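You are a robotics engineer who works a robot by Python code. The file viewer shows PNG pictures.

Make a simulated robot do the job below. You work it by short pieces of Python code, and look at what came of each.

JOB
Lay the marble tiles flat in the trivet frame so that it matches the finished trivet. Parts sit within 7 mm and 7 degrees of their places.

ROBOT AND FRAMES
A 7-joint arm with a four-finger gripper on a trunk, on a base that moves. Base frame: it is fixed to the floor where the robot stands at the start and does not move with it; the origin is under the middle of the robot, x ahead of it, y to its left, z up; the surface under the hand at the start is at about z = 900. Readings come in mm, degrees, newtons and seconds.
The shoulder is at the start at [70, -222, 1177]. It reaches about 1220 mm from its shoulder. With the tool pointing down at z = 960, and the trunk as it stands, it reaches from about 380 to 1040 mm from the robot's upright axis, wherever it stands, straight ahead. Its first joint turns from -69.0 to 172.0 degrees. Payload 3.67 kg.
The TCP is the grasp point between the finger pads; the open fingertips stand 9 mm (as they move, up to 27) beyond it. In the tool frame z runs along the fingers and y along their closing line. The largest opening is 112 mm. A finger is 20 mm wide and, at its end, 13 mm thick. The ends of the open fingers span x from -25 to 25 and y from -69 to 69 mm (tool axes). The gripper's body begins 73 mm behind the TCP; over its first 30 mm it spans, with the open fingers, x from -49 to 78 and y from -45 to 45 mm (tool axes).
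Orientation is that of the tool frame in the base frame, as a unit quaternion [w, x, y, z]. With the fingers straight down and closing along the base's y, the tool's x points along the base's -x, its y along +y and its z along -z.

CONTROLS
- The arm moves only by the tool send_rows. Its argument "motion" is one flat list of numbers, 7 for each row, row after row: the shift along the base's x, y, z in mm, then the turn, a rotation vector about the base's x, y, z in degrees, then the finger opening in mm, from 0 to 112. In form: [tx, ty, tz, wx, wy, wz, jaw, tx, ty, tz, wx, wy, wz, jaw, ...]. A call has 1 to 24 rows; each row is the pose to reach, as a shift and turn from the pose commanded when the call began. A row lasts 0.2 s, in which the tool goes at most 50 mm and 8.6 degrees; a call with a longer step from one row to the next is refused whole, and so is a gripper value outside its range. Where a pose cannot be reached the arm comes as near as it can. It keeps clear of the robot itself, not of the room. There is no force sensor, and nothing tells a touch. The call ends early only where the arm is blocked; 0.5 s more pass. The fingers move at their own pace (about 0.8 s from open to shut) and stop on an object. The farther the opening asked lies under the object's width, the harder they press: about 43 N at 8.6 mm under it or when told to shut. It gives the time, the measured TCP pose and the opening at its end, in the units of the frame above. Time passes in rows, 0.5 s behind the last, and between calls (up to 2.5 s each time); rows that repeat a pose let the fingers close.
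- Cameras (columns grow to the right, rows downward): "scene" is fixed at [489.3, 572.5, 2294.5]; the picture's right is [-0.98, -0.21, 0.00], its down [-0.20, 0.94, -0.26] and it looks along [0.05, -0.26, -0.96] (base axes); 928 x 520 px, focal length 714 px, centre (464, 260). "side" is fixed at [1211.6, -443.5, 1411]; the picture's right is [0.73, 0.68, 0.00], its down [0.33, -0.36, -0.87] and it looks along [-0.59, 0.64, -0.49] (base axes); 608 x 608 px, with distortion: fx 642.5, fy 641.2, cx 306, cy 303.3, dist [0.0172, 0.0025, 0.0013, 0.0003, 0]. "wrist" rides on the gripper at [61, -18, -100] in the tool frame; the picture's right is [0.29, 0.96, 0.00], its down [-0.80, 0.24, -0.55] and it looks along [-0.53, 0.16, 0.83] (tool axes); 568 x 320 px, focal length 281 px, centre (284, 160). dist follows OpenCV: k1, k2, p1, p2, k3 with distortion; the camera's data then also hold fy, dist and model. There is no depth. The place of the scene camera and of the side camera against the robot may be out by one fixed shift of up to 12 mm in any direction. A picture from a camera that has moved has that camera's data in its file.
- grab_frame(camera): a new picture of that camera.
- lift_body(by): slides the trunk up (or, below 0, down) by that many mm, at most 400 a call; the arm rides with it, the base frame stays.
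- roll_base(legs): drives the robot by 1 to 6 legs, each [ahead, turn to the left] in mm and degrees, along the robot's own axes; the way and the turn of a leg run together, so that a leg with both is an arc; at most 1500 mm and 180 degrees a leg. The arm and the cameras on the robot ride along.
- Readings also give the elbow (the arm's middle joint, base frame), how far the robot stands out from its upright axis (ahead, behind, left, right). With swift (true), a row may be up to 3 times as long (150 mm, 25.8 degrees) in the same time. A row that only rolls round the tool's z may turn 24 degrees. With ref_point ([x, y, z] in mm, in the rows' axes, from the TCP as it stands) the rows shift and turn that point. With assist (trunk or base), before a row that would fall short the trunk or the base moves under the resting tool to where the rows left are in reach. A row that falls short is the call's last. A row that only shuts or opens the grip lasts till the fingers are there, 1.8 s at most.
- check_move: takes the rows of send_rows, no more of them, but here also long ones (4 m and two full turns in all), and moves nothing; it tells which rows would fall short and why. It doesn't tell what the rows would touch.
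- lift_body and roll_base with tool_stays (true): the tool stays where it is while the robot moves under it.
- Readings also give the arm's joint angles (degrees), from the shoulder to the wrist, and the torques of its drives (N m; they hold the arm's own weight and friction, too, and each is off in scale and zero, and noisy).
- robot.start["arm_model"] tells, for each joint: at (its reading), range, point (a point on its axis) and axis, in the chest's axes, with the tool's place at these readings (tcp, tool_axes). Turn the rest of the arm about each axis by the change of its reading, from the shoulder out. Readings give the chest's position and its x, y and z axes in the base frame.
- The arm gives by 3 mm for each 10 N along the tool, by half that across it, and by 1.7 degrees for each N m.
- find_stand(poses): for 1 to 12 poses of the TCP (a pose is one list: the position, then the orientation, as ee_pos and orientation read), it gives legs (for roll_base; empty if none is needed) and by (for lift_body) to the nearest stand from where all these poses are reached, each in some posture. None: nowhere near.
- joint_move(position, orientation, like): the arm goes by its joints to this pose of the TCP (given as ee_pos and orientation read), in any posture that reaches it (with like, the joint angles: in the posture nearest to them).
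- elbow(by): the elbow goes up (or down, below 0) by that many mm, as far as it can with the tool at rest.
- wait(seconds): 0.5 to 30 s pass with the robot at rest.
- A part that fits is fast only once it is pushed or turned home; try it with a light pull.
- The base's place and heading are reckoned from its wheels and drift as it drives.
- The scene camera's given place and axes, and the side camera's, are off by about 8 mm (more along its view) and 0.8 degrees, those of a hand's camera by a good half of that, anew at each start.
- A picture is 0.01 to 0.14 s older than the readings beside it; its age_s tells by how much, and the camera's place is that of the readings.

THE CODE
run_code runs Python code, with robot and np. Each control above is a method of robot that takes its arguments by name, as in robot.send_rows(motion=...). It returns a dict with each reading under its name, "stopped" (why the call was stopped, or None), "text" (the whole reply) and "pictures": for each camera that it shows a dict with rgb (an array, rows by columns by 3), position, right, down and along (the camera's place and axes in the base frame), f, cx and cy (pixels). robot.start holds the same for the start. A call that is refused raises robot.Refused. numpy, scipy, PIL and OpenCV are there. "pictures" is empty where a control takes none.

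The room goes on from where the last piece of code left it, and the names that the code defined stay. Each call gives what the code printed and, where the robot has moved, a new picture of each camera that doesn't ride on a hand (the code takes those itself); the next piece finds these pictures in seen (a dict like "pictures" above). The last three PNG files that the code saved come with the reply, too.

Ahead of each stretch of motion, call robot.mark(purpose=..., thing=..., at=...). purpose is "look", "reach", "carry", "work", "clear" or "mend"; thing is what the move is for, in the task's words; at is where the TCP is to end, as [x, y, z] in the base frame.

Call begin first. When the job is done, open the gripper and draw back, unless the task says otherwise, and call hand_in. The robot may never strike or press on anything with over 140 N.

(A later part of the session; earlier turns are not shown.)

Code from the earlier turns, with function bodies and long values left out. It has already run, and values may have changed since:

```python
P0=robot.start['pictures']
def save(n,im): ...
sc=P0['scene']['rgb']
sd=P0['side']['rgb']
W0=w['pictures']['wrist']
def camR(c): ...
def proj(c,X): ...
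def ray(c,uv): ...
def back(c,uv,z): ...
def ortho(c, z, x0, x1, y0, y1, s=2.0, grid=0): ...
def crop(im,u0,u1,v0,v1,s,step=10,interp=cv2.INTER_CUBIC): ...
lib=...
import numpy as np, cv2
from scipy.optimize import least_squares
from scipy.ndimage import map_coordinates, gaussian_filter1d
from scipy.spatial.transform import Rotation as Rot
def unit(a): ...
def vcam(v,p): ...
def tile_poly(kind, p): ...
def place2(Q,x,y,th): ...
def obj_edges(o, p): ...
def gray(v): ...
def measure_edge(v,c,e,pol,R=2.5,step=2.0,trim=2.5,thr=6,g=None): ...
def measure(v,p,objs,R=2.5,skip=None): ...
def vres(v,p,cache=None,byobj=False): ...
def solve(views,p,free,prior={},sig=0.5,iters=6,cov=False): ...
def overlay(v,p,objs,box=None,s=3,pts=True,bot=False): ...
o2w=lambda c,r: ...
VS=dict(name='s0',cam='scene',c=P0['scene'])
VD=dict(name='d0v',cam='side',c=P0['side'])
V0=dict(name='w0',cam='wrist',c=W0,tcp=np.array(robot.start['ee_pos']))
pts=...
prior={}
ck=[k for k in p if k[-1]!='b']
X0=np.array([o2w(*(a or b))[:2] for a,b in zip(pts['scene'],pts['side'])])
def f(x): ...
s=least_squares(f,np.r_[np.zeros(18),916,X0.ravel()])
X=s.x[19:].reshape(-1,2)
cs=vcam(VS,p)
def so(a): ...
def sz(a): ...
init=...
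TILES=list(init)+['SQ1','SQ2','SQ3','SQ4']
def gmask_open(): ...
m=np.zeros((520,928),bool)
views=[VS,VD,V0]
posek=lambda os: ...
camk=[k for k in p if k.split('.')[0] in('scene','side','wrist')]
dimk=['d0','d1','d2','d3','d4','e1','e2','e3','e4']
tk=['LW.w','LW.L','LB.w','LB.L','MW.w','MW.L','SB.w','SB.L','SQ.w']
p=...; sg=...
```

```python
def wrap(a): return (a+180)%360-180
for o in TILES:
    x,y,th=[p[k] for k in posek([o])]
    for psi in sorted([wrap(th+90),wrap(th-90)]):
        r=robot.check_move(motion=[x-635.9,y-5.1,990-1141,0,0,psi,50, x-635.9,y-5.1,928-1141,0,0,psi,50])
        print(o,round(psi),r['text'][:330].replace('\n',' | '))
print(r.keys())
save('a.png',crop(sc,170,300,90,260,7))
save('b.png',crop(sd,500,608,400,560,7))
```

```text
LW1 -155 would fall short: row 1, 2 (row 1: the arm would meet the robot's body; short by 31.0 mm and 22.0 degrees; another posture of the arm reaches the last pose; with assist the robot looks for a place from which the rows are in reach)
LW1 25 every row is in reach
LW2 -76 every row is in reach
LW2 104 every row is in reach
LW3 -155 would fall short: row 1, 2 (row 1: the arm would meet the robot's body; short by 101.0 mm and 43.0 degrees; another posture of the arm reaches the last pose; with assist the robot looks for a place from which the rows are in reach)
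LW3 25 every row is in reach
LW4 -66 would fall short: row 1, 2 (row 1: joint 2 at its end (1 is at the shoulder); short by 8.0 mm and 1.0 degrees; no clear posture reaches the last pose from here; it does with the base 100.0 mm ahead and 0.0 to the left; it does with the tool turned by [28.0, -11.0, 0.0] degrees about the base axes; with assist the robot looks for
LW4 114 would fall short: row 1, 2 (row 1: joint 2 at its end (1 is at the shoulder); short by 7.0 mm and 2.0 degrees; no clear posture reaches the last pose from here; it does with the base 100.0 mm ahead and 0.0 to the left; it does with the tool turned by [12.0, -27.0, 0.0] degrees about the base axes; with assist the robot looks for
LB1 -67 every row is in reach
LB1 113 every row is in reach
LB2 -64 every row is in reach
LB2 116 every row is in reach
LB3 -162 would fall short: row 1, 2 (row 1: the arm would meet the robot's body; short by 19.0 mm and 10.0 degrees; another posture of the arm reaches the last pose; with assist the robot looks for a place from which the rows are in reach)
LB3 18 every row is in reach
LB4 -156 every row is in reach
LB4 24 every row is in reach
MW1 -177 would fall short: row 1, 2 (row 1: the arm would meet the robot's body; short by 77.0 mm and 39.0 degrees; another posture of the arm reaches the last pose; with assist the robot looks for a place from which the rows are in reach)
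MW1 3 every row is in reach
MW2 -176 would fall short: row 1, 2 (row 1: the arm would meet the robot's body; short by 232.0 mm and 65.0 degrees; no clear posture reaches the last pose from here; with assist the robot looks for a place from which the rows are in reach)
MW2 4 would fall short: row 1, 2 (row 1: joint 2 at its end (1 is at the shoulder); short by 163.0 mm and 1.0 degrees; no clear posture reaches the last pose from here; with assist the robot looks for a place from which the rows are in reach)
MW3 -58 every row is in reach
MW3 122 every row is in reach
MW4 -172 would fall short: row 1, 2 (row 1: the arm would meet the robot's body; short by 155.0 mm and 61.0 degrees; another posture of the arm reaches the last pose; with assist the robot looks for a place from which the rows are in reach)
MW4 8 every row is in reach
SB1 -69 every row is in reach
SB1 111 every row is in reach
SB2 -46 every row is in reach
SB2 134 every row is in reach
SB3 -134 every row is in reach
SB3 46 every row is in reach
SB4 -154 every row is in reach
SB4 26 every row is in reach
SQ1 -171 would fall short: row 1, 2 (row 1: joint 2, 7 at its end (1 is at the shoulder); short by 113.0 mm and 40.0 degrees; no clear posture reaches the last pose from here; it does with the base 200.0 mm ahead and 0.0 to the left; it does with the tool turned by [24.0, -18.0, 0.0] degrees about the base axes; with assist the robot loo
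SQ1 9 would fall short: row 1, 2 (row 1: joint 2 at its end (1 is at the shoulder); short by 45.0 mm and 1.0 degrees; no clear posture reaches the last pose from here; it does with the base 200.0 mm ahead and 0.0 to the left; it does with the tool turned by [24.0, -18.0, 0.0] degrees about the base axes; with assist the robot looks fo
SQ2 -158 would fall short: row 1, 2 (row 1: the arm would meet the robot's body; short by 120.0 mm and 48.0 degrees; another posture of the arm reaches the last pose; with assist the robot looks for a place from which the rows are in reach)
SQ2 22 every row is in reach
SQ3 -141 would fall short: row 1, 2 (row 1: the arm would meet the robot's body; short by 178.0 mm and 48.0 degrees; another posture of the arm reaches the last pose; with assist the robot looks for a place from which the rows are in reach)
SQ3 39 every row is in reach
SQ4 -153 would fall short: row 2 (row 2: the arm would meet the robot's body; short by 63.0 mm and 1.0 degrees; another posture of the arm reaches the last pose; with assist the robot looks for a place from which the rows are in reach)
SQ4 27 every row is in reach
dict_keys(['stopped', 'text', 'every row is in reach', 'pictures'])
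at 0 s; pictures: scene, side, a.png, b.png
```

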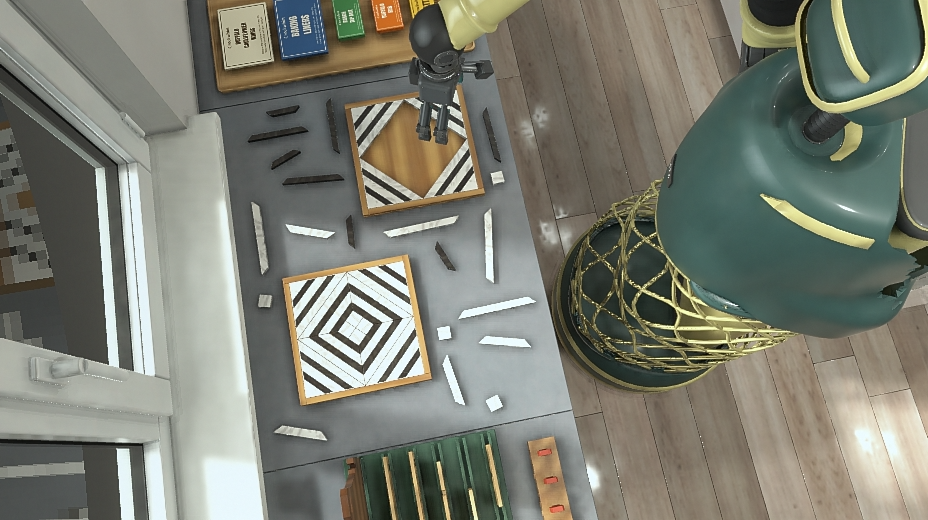

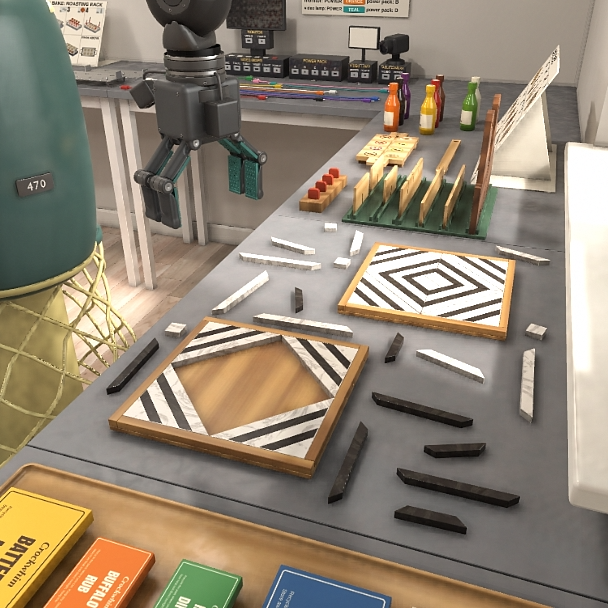

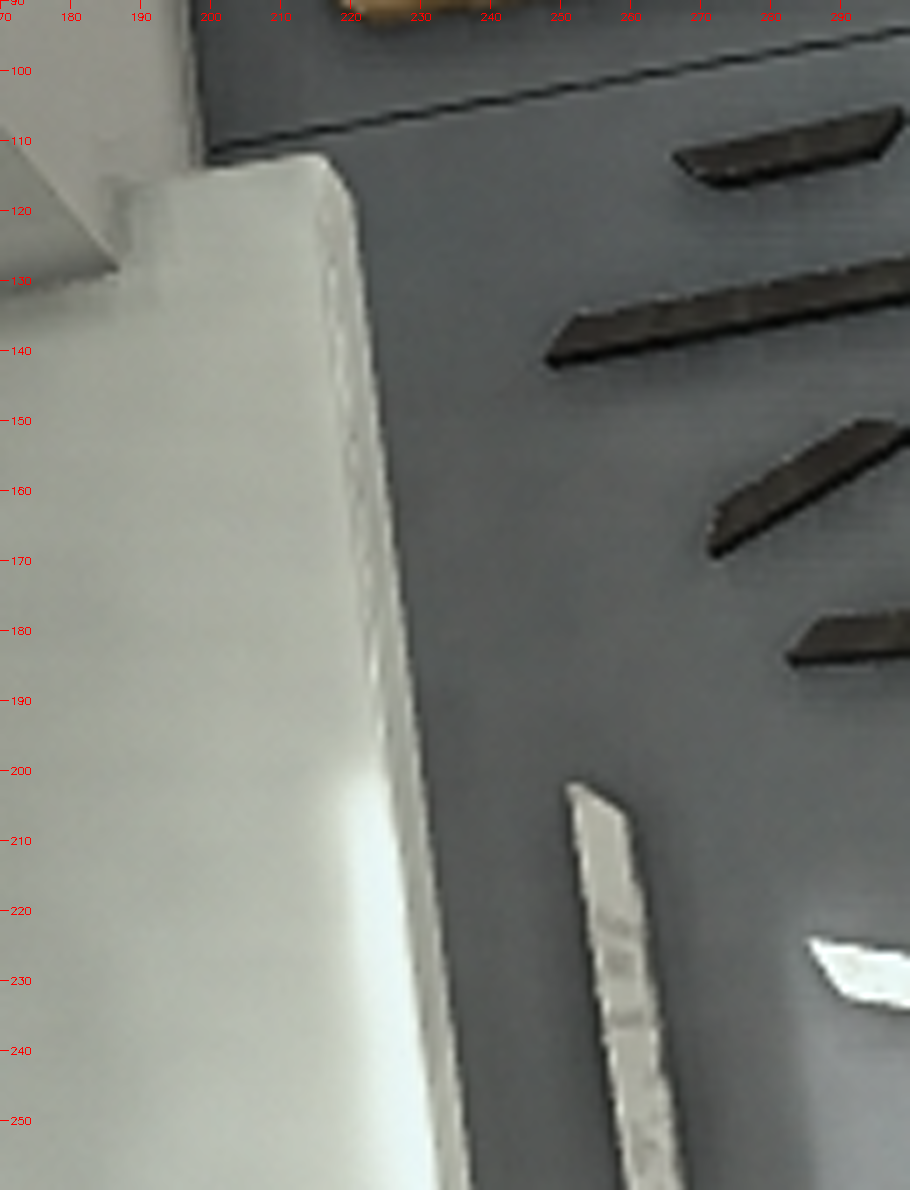

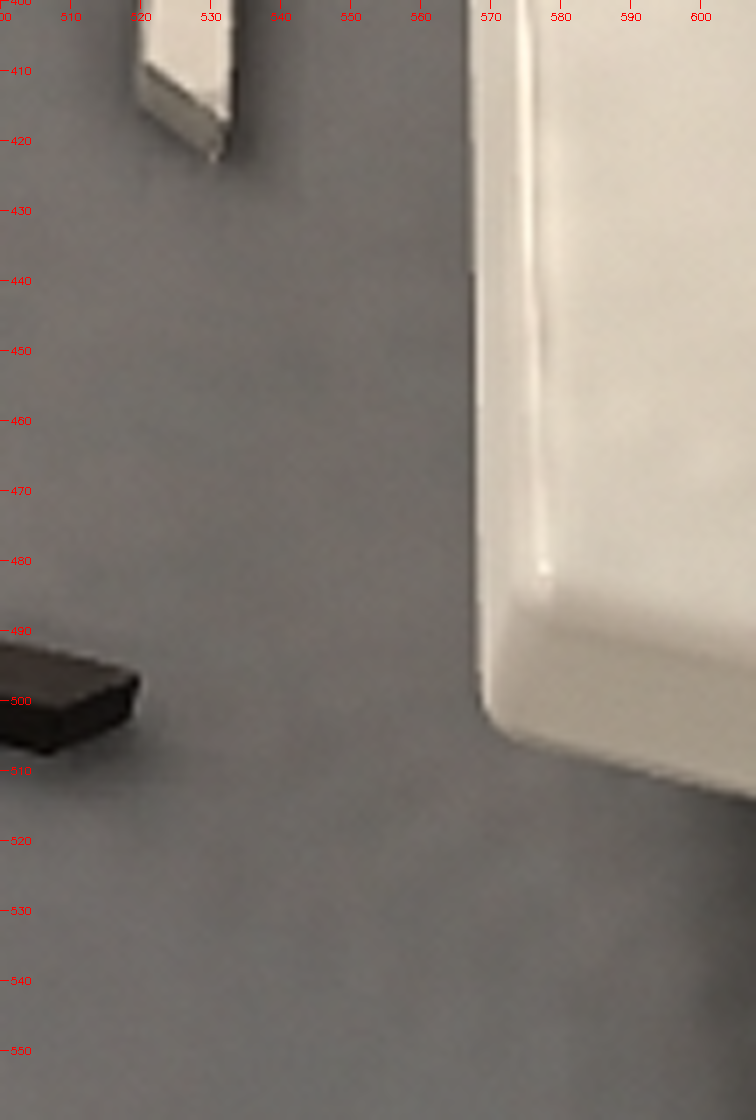

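```python
def tri(obs):
    A=np.zeros((3,3)); b=np.zeros(3)
    for c,uv in obs:
        d=ray(c,uv)[0]; d/=np.linalg.norm(d); M=np.eye(3)-np.outer(d,d); A+=M; b+=M@c['position']
    X=np.linalg.solve(A,b); return X,[proj(c,X)-uv for c,uv in obs]
cs,cd=vcam(VS,p),vcam(VD,p)
print('sill top corner',tri([(cs,(216.5,112.5)),(cd,(575,486))]))
print('sill bottom corner',tri([(cs,(221,118)),(cd,(568.5,504))]))
St=tri([(cs,(216.5,112.5)),(cd,(575,486))])[0]
S2=back(cs,[(233,259)],St[2])[0]; print(S2); d=(S2-St)[:2]; d/=np.linalg.norm(d); ns=np.array([d[1],-d[0]])
for o in TILES: print(o,round((St[:2]-[p[o+'.x'],p[o+'.y']])@ns,1),end='; ')
E=back(cs,[(494,70),(528,220),(597,519)],p['zt']); print('\ncounter edge',E); d=(E[2]-E[0])[:2]; d/=np.linalg.norm(d); ne=np.array([d[1],-d[0]]); print(ne,np.degrees(np.arctan2(ne[1],ne[0])),E[:,:2]@ne)
R0=np.diag([-1.,1,-1])
def Rpsi(psi): return Rot.from_euler('z',psi,degrees=True).as_matrix()@R0
def quat(R): q=Rot.from_matrix(R).as_quat(); return [float(q[3]),float(q[0]),float(q[1]),float(q[2])]
ps=[[p[o+'.x'],p[o+'.y'],z]+quat(Rpsi(psi)) for o,psi,z in [('LW4',-66,928),('MW2',4,928),('MW2',4,990),('SQ1',9,928),('SB4',26,928),('LB4',24,928),('LB2',-64,928),('SQ4',27,928),('SQ3',39,928),('MW4',8,928),('LW3',25,928),('LW2',-76,928)]]
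r=robot.find_stand(poses=ps); print(r['text'])
save('a.png',ortho(cs,p['zt'],-400,1200,-600,1000,.8,100))
```

```text
sill top corner (array([1096.  ,   34.82,  973.19]), [array([-0.23,  0.02]), array([-0.52, -0.02])])
sill bottom corner (array([1094.51,   34.88,  949.45]), [array([-0.3 ,  0.03]), array([-0.7 , -0.04])])
[973.38 320.63 973.19]
LW1 365.1; LW2 491.1; LW3 480.5; LW4 40.9; LB1 218.2; LB2 544.0; LB3 162.0; LB4 102.8; MW1 140.3; MW2 71.3; MW3 368.4; MW4 482.7; SB1 220.4; SB2 397.4; SB3 110.8; SB4 121.0; SQ1 35.0; SQ2 369.9; SQ3 438.7; SQ4 537.6; 
counter edge [[ 574.25 -225.18  898.  ]
 [ 436.82   96.14  898.  ]
 [ 202.59  638.08  898.  ]]
[0.92 0.4 ] 23.293624100217443 [438.4  439.23 438.4 ]
legs: [[0.0, 63.4], [167.7, 0.0], [0.0, -33.4]]
by: -300.0
at 0 s; pictures: scene, side, a.png
```

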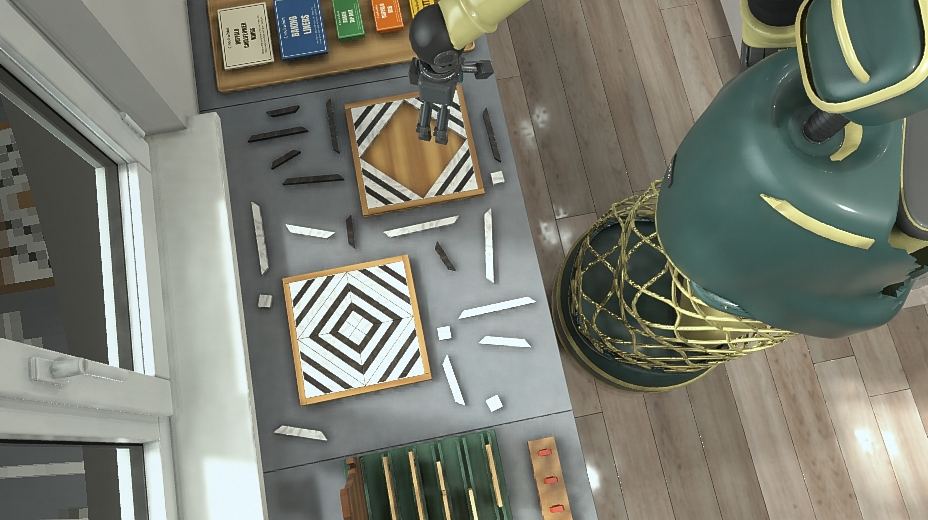

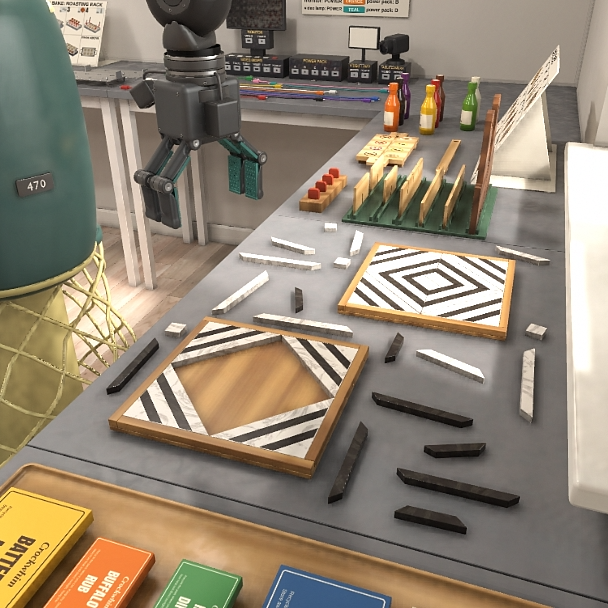

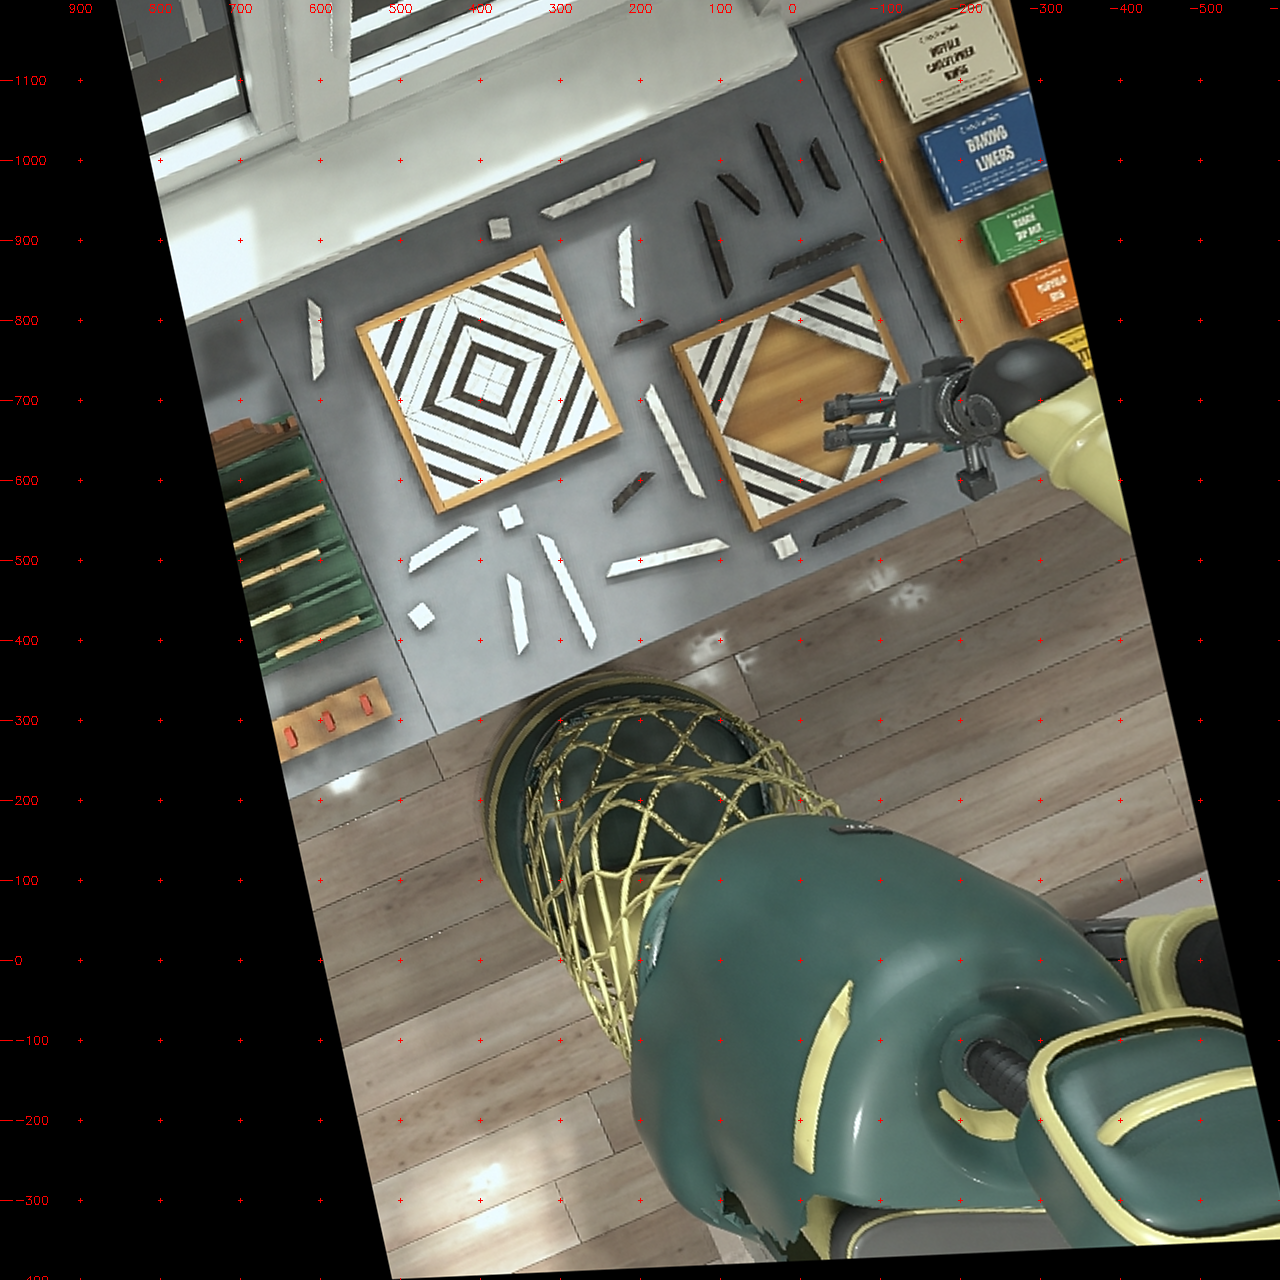

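```python
picks=[('LW3',25),('LW2',104),('LW2',-76),('LW4',114),('LW4',-66),('LW1',25),('LB1',113),('LB1',-67),('LB2',116),('LB2',-64),('LB3',18),('LB4',24),('MW1',3),('MW2',4),('MW3',-58),('MW3',122),('MW4',8),('SB3',46),('SB4',26),('SQ1',9),('SQ3',39),('SQ4',27),('F',-21.5),('F',68.5),('F',158.5),('F',-111.5)]
for hd in(25,32,40):
    bad=[]
    for o,psi in picks:
        x,y=Rot.from_euler('z',-hd,degrees=True).apply([p[o+'.x'],p[o+'.y'],0])[:2]
        r=robot.check_move(motion=[x-635.9,y-5.1,1020-1141,0,0,psi-hd,50, x-635.9,y-5.1,928-1141,0,0,psi-hd,50])
        if 'every row' not in r['text']: bad.append((o,psi,r['text'][:150]))
    print(hd,*bad,sep='\n  ')
```

```text
25
32
40
  ('LB2', 116, 'would fall short: row 1, 2 (row 1: joint 1, 4 at its end (1 is at the shoulder); short by 92.0 mm and 14.0 degrees; the last pose is in reach with the')
  ('LB2', -64, 'would fall short: row 1, 2 (row 1: joint 1, 4 at its end (1 is at the shoulder); short by 88.0 mm and 18.0 degrees; the last pose is in reach with the')
  ('SQ4', 27, 'would fall short: row 1, 2 (row 1: joint 1, 4 at its end (1 is at the shoulder); short by 52.0 mm and 1.0 degrees; the last pose is in reach with the ')
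at 0 s; pictures: scene, side
```

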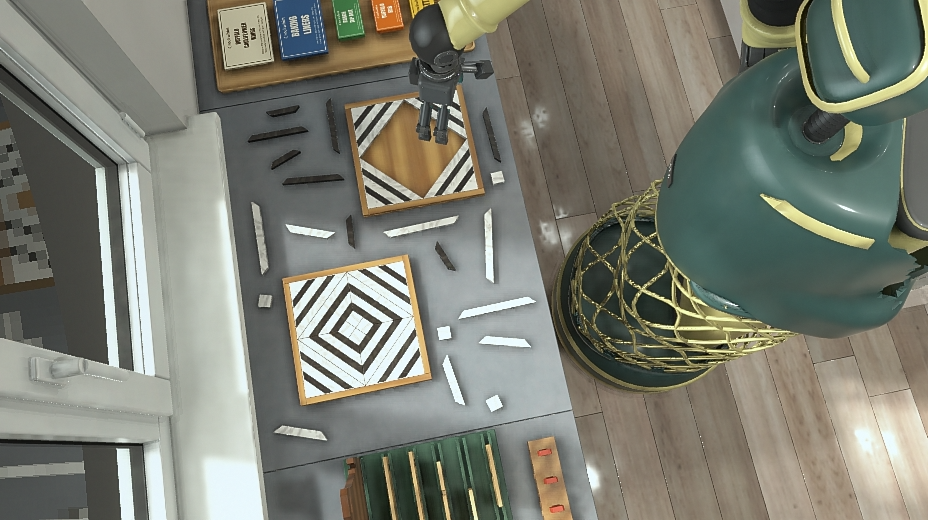

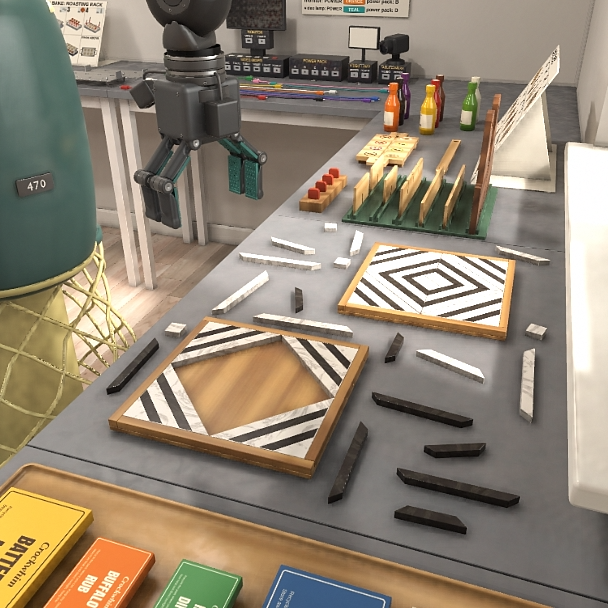

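```python
LOG=[]; WV=[V0]
def rd(r):
    global cur
    cur=r; LOG.append({k:v for k,v in r.items() if k!='pictures'}); return r
robot.mark(purpose='reach',thing='long white marble tile',at=[446,282,930])
r=rd(robot.roll_base(legs=[[0,28]])); print(r['text'])
def snap(name=None):
    g=robot.grab_frame(camera='wrist'); c=g['pictures']['wrist']
    v=dict(name=name or f'w{len(WV)}',cam='wrist',c=c,tcp=np.array(cur['ee_pos']),q=cur['orientation'],jaw=cur['gripper_width'],M={},rd=LOG[-1])
    WV.append(v); return v
v=snap(); v['mask']=V0['mask']; print({a:b for a,b in v['c'].items() if a!='rgb'})
save('a.png',overlay(v,p,['F','G']+TILES,None,2.8,pts=False))
```

```text
t: 1.9
ee_pos: [556.8, 307.6, 1142.2]
orientation: [0.0, -0.246, 0.969, -0.001]
gripper_width: 111.8
joint angles: [158.3, -3.1, 24.3, 109.6, -8.0, -49.7, 29.0]
joint torques: [31.83, 8.25, -1.66, -15.17, 0.89, -0.08, 0.23]
elbow: [343.8, -16.9, 1646.2]
trunk travel left (down, up): [-625.0, 215.0]
robot x, y, heading: [-2.1, 0.2, 28.2]
stands out: [704.0, 280.0, 300.0, 300.0]
chest position: [0.3, -1.0, 1177.4]
chest axes: [[0.8797, 0.4756, -0.0001], [-0.4756, 0.8797, 0.0006], [0.0003, -0.0005, 1.0]]
{'position': array([ 509.9,  262.5, 1241.4]), 'right': array([-0.71,  0.7 ,  0.  ]), 'down': array([0.59, 0.59, 0.55]), 'along': array([ 0.39,  0.39, -0.83]), 'f': 281.1, 'cx': 284.0, 'cy': 160.0, 'age_s': 0.052}
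at 2 s; pictures: scene, side, a.png
```

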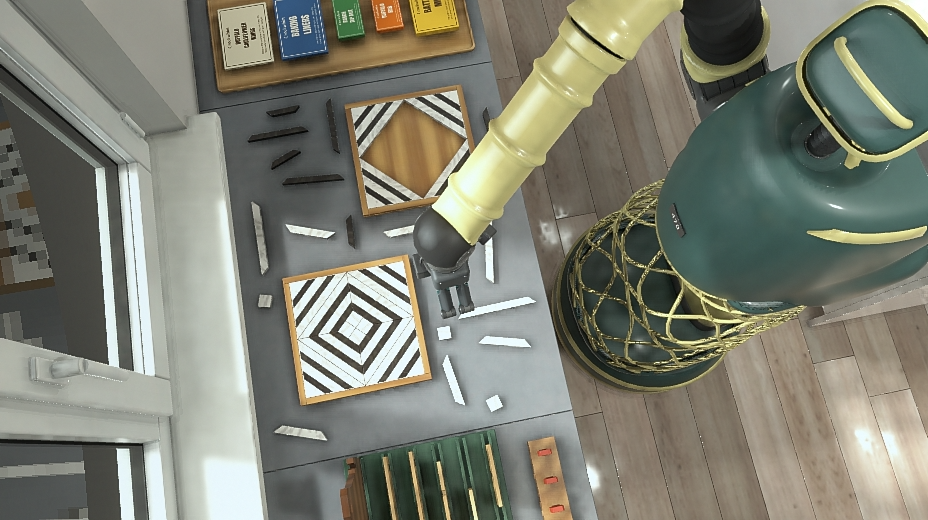

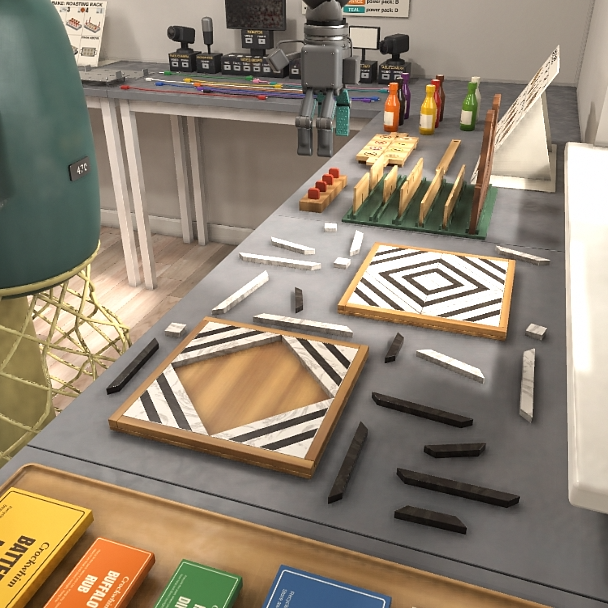

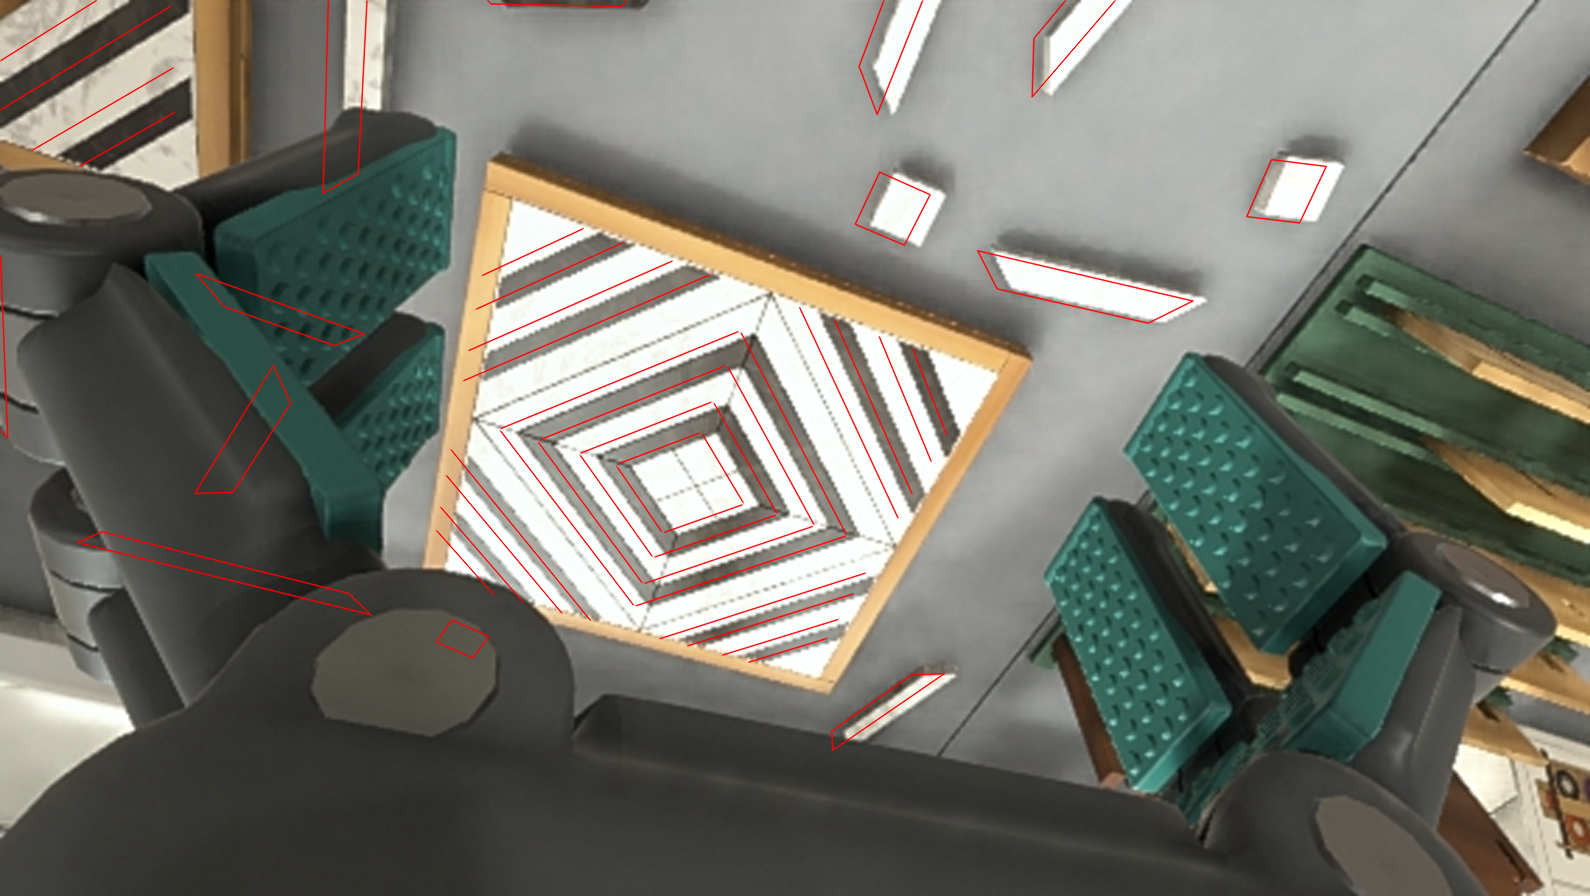

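```python
V1=WV[1]
def addpose(v,st=.5,sr=.08,stz=None,srz=None):
    n=v['name']
    for a in 'xyz':
        p[f'{n}.d{a}']=p.get(f'{n}.d{a}',0.); p[f'{n}.a{a}']=p.get(f'{n}.a{a}',0.)
        prior[f'{n}.d{a}']=(0,st if a!='z' or stz is None else stz); prior[f'{n}.a{a}']=(0,sr if a!='z' or srz is None else srz)
vk=lambda v:[f"{v['name']}.{a}" for a in('dx','dy','dz','ax','ay','az')]
addpose(V0,20,.08,.5,2); addpose(V1,20,.08,.5,2)
c=vcam(V1,p)
# rough start from the finished trivet's centre
X=back(c,[(693/2.8,481/2.8)],p['zt']+p['hF'])[0]; p['w1.dx'],p['w1.dy']=p['G.x']-X[0],p['G.y']-X[1]
for R in(3,2,1.5):
    measure(V1,p,['F','G']+TILES,R); p=solve([V1],p,vk(V1),prior)
print([round(p[k],2) for k in vk(V1)],np.std(vres(V1,p)))
# move the world into the new odometry frame
def shift_world(dx,dy,az,about):
    Rm=Rot.from_euler('z',az,degrees=True).as_matrix()
    T=lambda X:about+Rm@(np.asarray(X)-about)+np.array([dx,dy,0])
    for k in [k for k in p if k.endswith('.th')]:
        o=k[:-3]; p[o+'.x'],p[o+'.y']=T([p[o+'.x'],p[o+'.y'],0])[:2]; p[k]+=az
    for v in(VS,VD,V0):
        c=dict(v['c']); c['position']=T(c['position'])
        for a in('right','down','along'): c[a]=Rm@np.array(c[a])
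        v['c']=c
        if 'tcp' in v: v['tcp']=T(v['tcp'])
shift_world(-p['w1.dx'],-p['w1.dy'],-p['w1.az'],V1['tcp']+[p['w1.dx'],p['w1.dy'],0])
for k in vk(V1): p[k]=0.
addpose(V1); addpose(V0,8,.08,.5,.6)
views=[VS,VD,V0,V1]
allk=lambda vs:camk+posek(['F','G']+TILES)+dimk+tk+['zt','hF','t']+sum([vk(v) for v in vs if v['cam']=='wrist'],[])
for v in views: measure(v,p,['F','G']+TILES,1.5)
p,sg=solve(views,p,allk(views),prior,cov=True)
def rep(keys): print({k:(round(p[k],2),float(round(sg[k],2))) for k in keys if k in sg})
print([ (len(vres(v,p)),float(round(np.std(vres(v,p)),2))) for v in views]); rep(camk+posek(['F','G','LW3'])+dimk+tk+['zt','hF','t'])
save('a.png',crop(V1['c']['rgb'],360,510,115,290,8)); save('b.png',crop(V1['c']['rgb'],60,190,30,200,8))
```

```text
[4.1, -4.52, 0.19, -0.11, -0.03, -0.4] 0.1879628745435929
[(1709, 0.15), (2166, 0.18), (1341, 0.18), (1139, 0.14)]
{'scene.tx': (2.85, 3.45), 'scene.rx': (-0.25, 0.06), 'scene.ty': (7.4, 3.05), 'scene.ry': (0.65, 0.09), 'scene.tz': (1.26, 6.46), 'scene.rz': (-0.49, 0.23), 'scene.b': (0.18, 0.02), 'side.tx': (-3.56, 4.69), 'side.rx': (-0.27, 0.01), 'side.ty': (4.68, 2.8), 'side.ry': (0.05, 0.21), 'side.tz': (4.25, 5.43), 'side.rz': (0.17, 0.12), 'side.b': (0.12, 0.02), 'wrist.tx': (-0.96, 2.68), 'wrist.rx': (0.16, 0.06), 'wrist.ty': (1.5, 2.55), 'wrist.ry': (-0.15, 0.14), 'wrist.tz': (-1.76, 2.39), 'wrist.rz': (-0.1, 0.2), 'wrist.b': (0.19, 0.03), 'F.x': (698.31, 2.94), 'F.y': (4.23, 2.98), 'F.th': (-21.09, 0.24), 'G.x': (717.59, 2.92), 'G.y': (396.18, 2.92), 'G.th': (-20.72, 0.24), 'LW3.x': (459.65, 2.8), 'LW3.y': (293.73, 2.77), 'LW3.th': (115.3, 0.27), 'd0': (80.85, 0.43), 'd1': (95.34, 0.51), 'd2': (107.28, 0.57), 'd3': (123.0, 0.65), 'd4': (134.88, 0.72), 'e1': (65.99, 0.36), 'e2': (52.48, 0.29), 'e3':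 (37.74, 0.22), 'e4': (24.25, 0.16), 'LW.w': (13.67, 0.13), 'LW.L': (157.75, 1.04), 'LB.w': (12.17, 0.15), 'LB.L': (129.46, 0.88), 'MW.w': (14.73, 0.15), 'MW.L': (103.94, 0.78), 'SB.w': (11.93, 0.16), 'SB.L': (72.42, 0.62), 'SQ.w': (23.76, 0.21), 'zt': (897.75, 2.8), 'hF': (17.58, 0.15), 't': (9.31, 0.14)}
at 2 s; pictures: a.png, b.png
```

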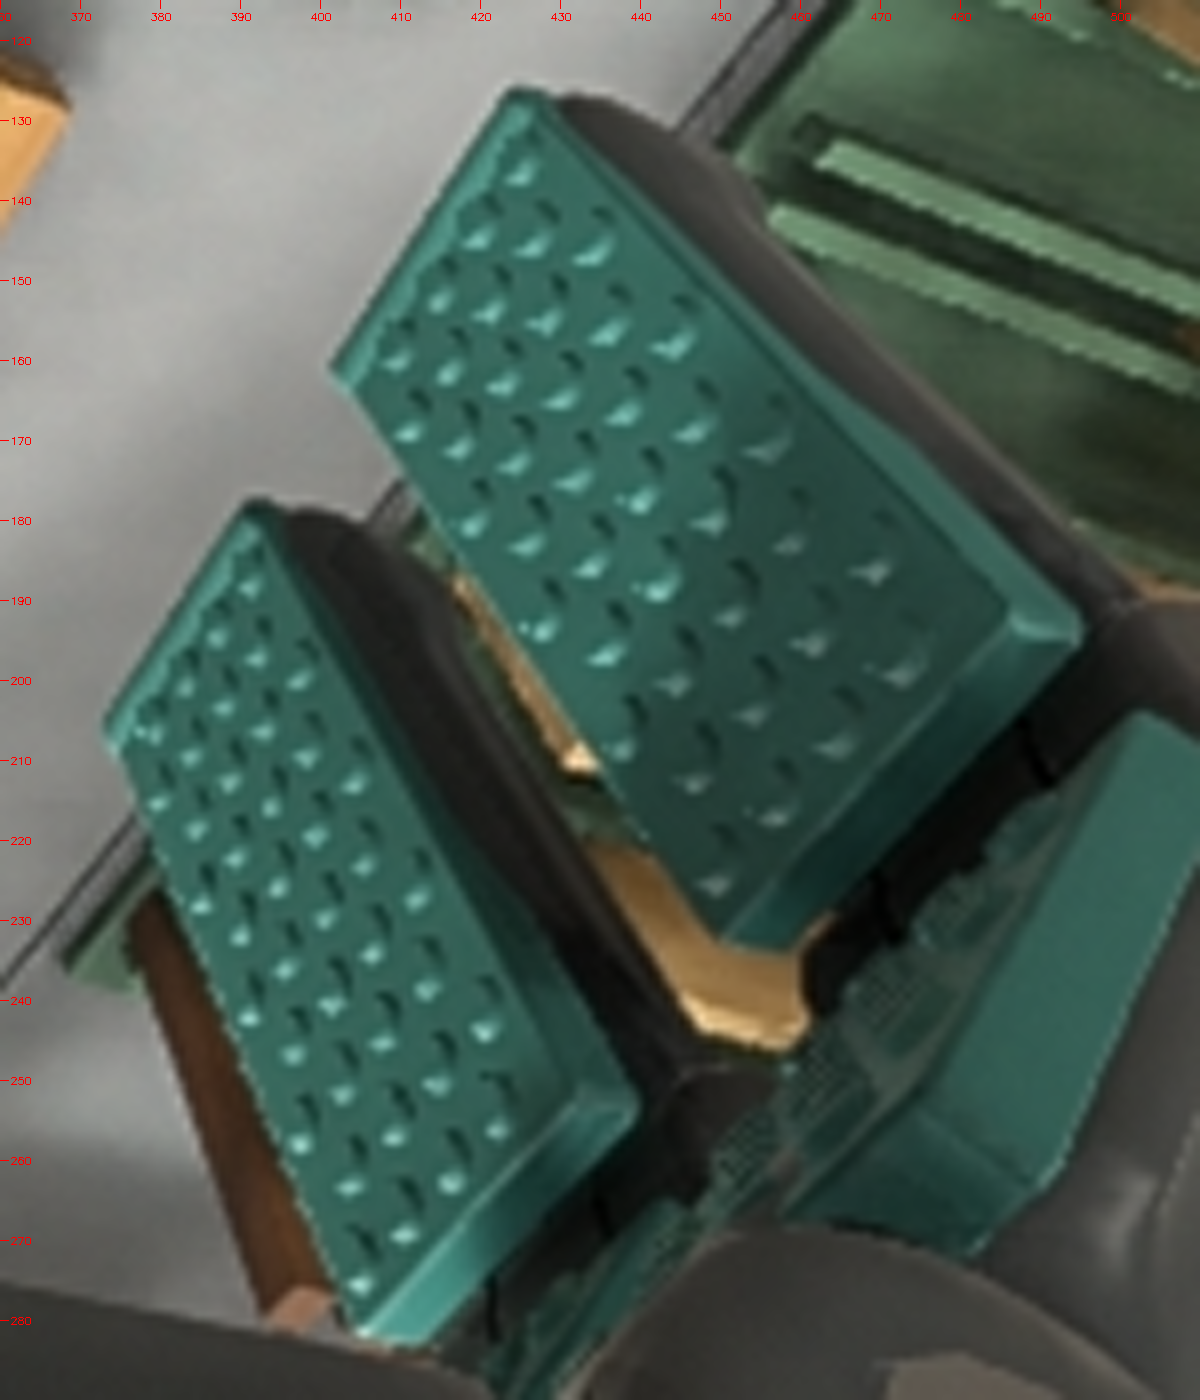

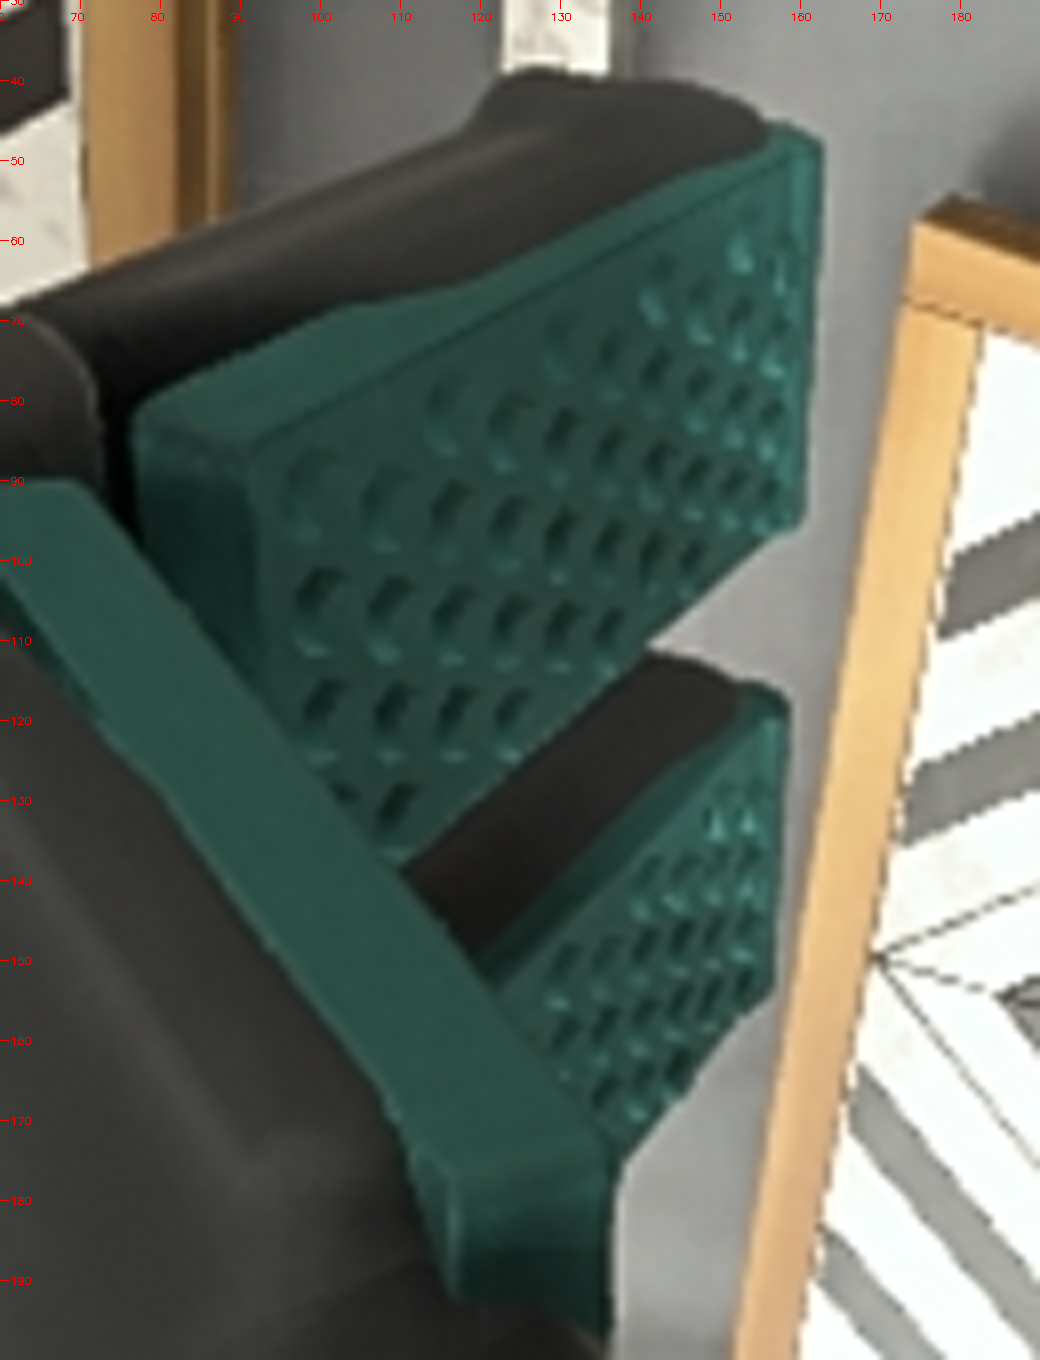

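```python
al=np.array([-0.5296,0.1594,0.8332]); al/=np.linalg.norm(al); ri=np.cross([0,0,1.],al); ri*=np.sign(ri[1])/np.linalg.norm(ri); dn=np.cross(al,ri)
RC=np.array([ri,dn,al]); print(RC)
for v in WV:
    Rt=camR(v['c']).T@RC   # tool axes in base
    print(Rot.from_matrix(Rt@R0.T).as_rotvec(degrees=True),(v['c']['position']-v['tcp'])@Rt)
TC=np.array([61.,-18.3,-100.])
VT=dict(name='tool',cam='wrist',c=dict(position=TC,right=ri,down=dn,along=al,f=281.1,cx=284.,cy=160.))
ct=vcam(VT,p); print(ct['position'])
uv=np.array([(423.8,126),(401.3,160.8),(391,177.7),(372.7,205.8),(162.8,48),(160.5,95.3),(158.6,118.3),(156.7,154)])
print(back(ct,uv,9.0))
def f(x):
    c=dict(ct); c['position']=x[:3]; R=Rot.from_rotvec(np.radians(x[5:8])).as_matrix().T@ct['R']; c['right'],c['down'],c['along']=R
    xs=np.array([x[3],x[4],-x[4],-x[3]]); X=np.c_[np.r_[xs,xs],[56.2]*4+[-56.2]*4,[9.]*8]
    return np.r_[(proj(c,X)-uv).ravel()/.4,x[5:8]/.2]
s=least_squares(f,np.r_[TC,24.5,5.5,0,0,0]); print(s.x,s.fun)
```

```text
[[ 0.29  0.96 -0.  ]
 [-0.8   0.24 -0.55]
 [-0.53  0.16  0.83]]
[-0.03 -0.01  0.44] [  61.5   -18.71 -100.9 ]
[ 0.08 -0.03 28.45] [ 62.64 -17.18 -99.28]
[  60.46  -19.14 -102.3 ]
[[ 24.94  55.2    9.  ]
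 [  5.76  55.07   9.  ]
 [ -4.65  55.3    9.  ]
 [-24.19  55.13   9.  ]
 [ 25.13 -56.49   9.  ]
 [  5.86 -56.28   9.  ]
 [ -5.01 -56.48   9.  ]
 [-24.05 -56.38   9.  ]]
[  60.44  -18.7  -103.09   24.77    5.34   -0.01    0.01   -0.01] [ 0.28 -0.6   0.51  0.07 -1.06  0.58  0.3  -0.18  0.52  0.55 -0.86  0.21  0.47 -0.85 -0.25  0.19 -0.07  0.06 -0.04]
at 2 s; pictures: none, as the robot has not moved
```

```python
CP=np.array([555.8,307.6,1141.6]); CPSI=28.45; CJ=112.; CTILT=np.zeros(3)
def cmdR(psi,tilt): return Rot.from_rotvec(np.radians(tilt)).as_matrix()@Rpsi(psi)
def xt(psi): return np.r_[-unit(psi),0]
def yt(psi): return np.r_[unit(psi+90),0]
def plan(wps,blend=30.,vmax=1.,acc=.6,dec=.5,start=None):
    # waypoints: (pos,psi,jaw[,tilt]); returns states per row
    W=np.array([np.r_[CP,CPSI,CJ,CTILT] if start is None else start]+[np.r_[w[0],w[1],w[2],w[3] if len(w)>3 else np.zeros(3)] for w in wps],float)
    pts=[W[0]]
    for i in range(1,len(W)-1):
        la=max(np.linalg.norm((W[i]-W[i-1])[:3]),1e-6); lb=max(np.linalg.norm((W[i+1]-W[i])[:3]),1e-6)
        b=blend[i-1] if np.ndim(blend) else blend
        A=W[i]+(W[i-1]-W[i])*min(b/la,.5 if i>1 else .8); B=W[i]+(W[i+1]-W[i])*min(b/lb,.5 if i<len(W)-2 else .8)
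        pts+=[(1-t)**2*A+2*t*(1-t)*W[i]+t*t*B for t in np.linspace(0,1,21)]
    pts=np.array(pts+[W[-1]]); d=np.diff(pts,axis=0)
    ds=np.maximum(np.maximum(np.linalg.norm(d[:,:3],axis=1)/48,np.hypot(d[:,3],np.linalg.norm(d[:,5:],axis=1))/8.3),1e-6)
    s=np.r_[0,np.cumsum(ds)]; S=s[-1]; u=np.linspace(0,S,600); um=(u[1:]+u[:-1])/2
    vel=np.minimum(vmax,np.minimum(np.sqrt(2*acc*um),np.sqrt(2*dec*(S-um))))
    t=np.r_[0,np.cumsum(np.diff(u)/vel)]; N=max(1,int(np.ceil(t[-1]-1e-3)))
    si=np.interp(np.arange(1,N+1)*t[-1]/N,t,u)
    return np.stack([np.interp(si,s,pts[:,j]) for j in range(8)],1)
def rows_of(st):
    Rc=cmdR(CPSI,CTILT); out=[]
    for a in st: out+=list(a[:3]-CP)+list(Rot.from_matrix(cmdR(a[3],a[5:8])@Rc.T).as_rotvec(degrees=True))+[min(112,max(0,a[4]))]
    return [float(round(x,4)) for x in out]
def send(st,quiet=False):
    global CP,CPSI,CJ,CTILT
    st=np.array(st)
    for i in range(0,len(st),24):
        ch=st[i:i+24]; r=rd(robot.send_rows(motion=rows_of(ch)))
        CP,CPSI,CJ,CTILT=ch[-1][:3].copy(),ch[-1][3],ch[-1][4],ch[-1][5:8].copy()
        LOG[-1]['cmd']=ch[-1].copy()
        if r['stopped']: print('STOPPED',r['text']); raise RuntimeError('stopped')
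    if not quiet:
        q=r['orientation']; e=Rot.from_matrix(Rot.from_quat(q[1:]+q[:1]).as_matrix()@cmdR(CPSI,CTILT).T).as_rotvec(degrees=True)
        print('t',r['t'],'rows',len(st),'cmd',CP,round(CPSI,2),'read-cmd',np.array(r['ee_pos'])-CP,e,'jaw',r['gripper_width'],'q',r['joint angles'],'chest',r['chest position'][2])
    return r
def go(wps,**k): return send(plan(wps,**k))
def snap():
    g=robot.grab_frame(camera='wrist'); c=g['pictures']['wrist']
    v=dict(name=f'w{len(WV)}',cam='wrist',c=c,tcp=np.array(cur['ee_pos']),jaw=cur['gripper_width'],M={},rd=LOG[-1],cmd=(CP.copy(),CPSI,CTILT.copy()),raw=dict(c))
    WV.append(v); return v
ZT=p['zt']; psi=p['LW3.th']-90; G=np.array([p['LW3.x'],p['LW3.y'],0])+20*xt(psi)
go([(G+16*xt(psi)+[0,0,1000],psi,60)])
v=snap(); print(cur['text']); print(v['c']['position']-CP,(v['c']['position']-CP)@Rpsi(CPSI))
save('a.png',overlay(v,p,['F','G']+TILES,None,2.8,pts=False))
```

```text
t 3.5 rows 6 cmd [ 427.1   278.34 1000.  ] 25.3 read-cmd [-0.5  -1.04 -1.9 ] [-0.17 -0.27 -0.12] jaw 59.6 q [157.3, -12.2, 29.2, 127.0, -3.1, -27.4, 37.2] chest 1177.4
t: 3.5
ee_pos: [426.6, 277.3, 998.1]
orientation: [0.002, -0.218, 0.976, -0.002]
gripper_width: 59.6
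joint angles: [157.3, -12.2, 29.2, 127.0, -3.1, -27.4, 37.2]
joint torques: [28.26, 14.25, -3.77, -8.97, 0.74, 0.02, 0.38]
elbow: [304.2, 58.6, 1632.5]
joints allow a turn about the tool's z of: [20.0, -270.0]
trunk travel left (down, up): [-625.0, 215.0]
robot x, y, heading: [-2.1, 0.2, 28.1]
stands out: [577.0, 280.0, 300.0, 301.0]
chest position: [0.1, -0.5, 1177.4]
chest axes: [[0.8803, 0.4744, -0.0001], [-0.4744, 0.8803, 0.0001], [0.0001, 0.0, 1.0]]
[-49.1  -42.74  99.5 ] [ 62.66 -17.65 -99.5 ]
at 4 s; pictures: scene, side, a.png
```

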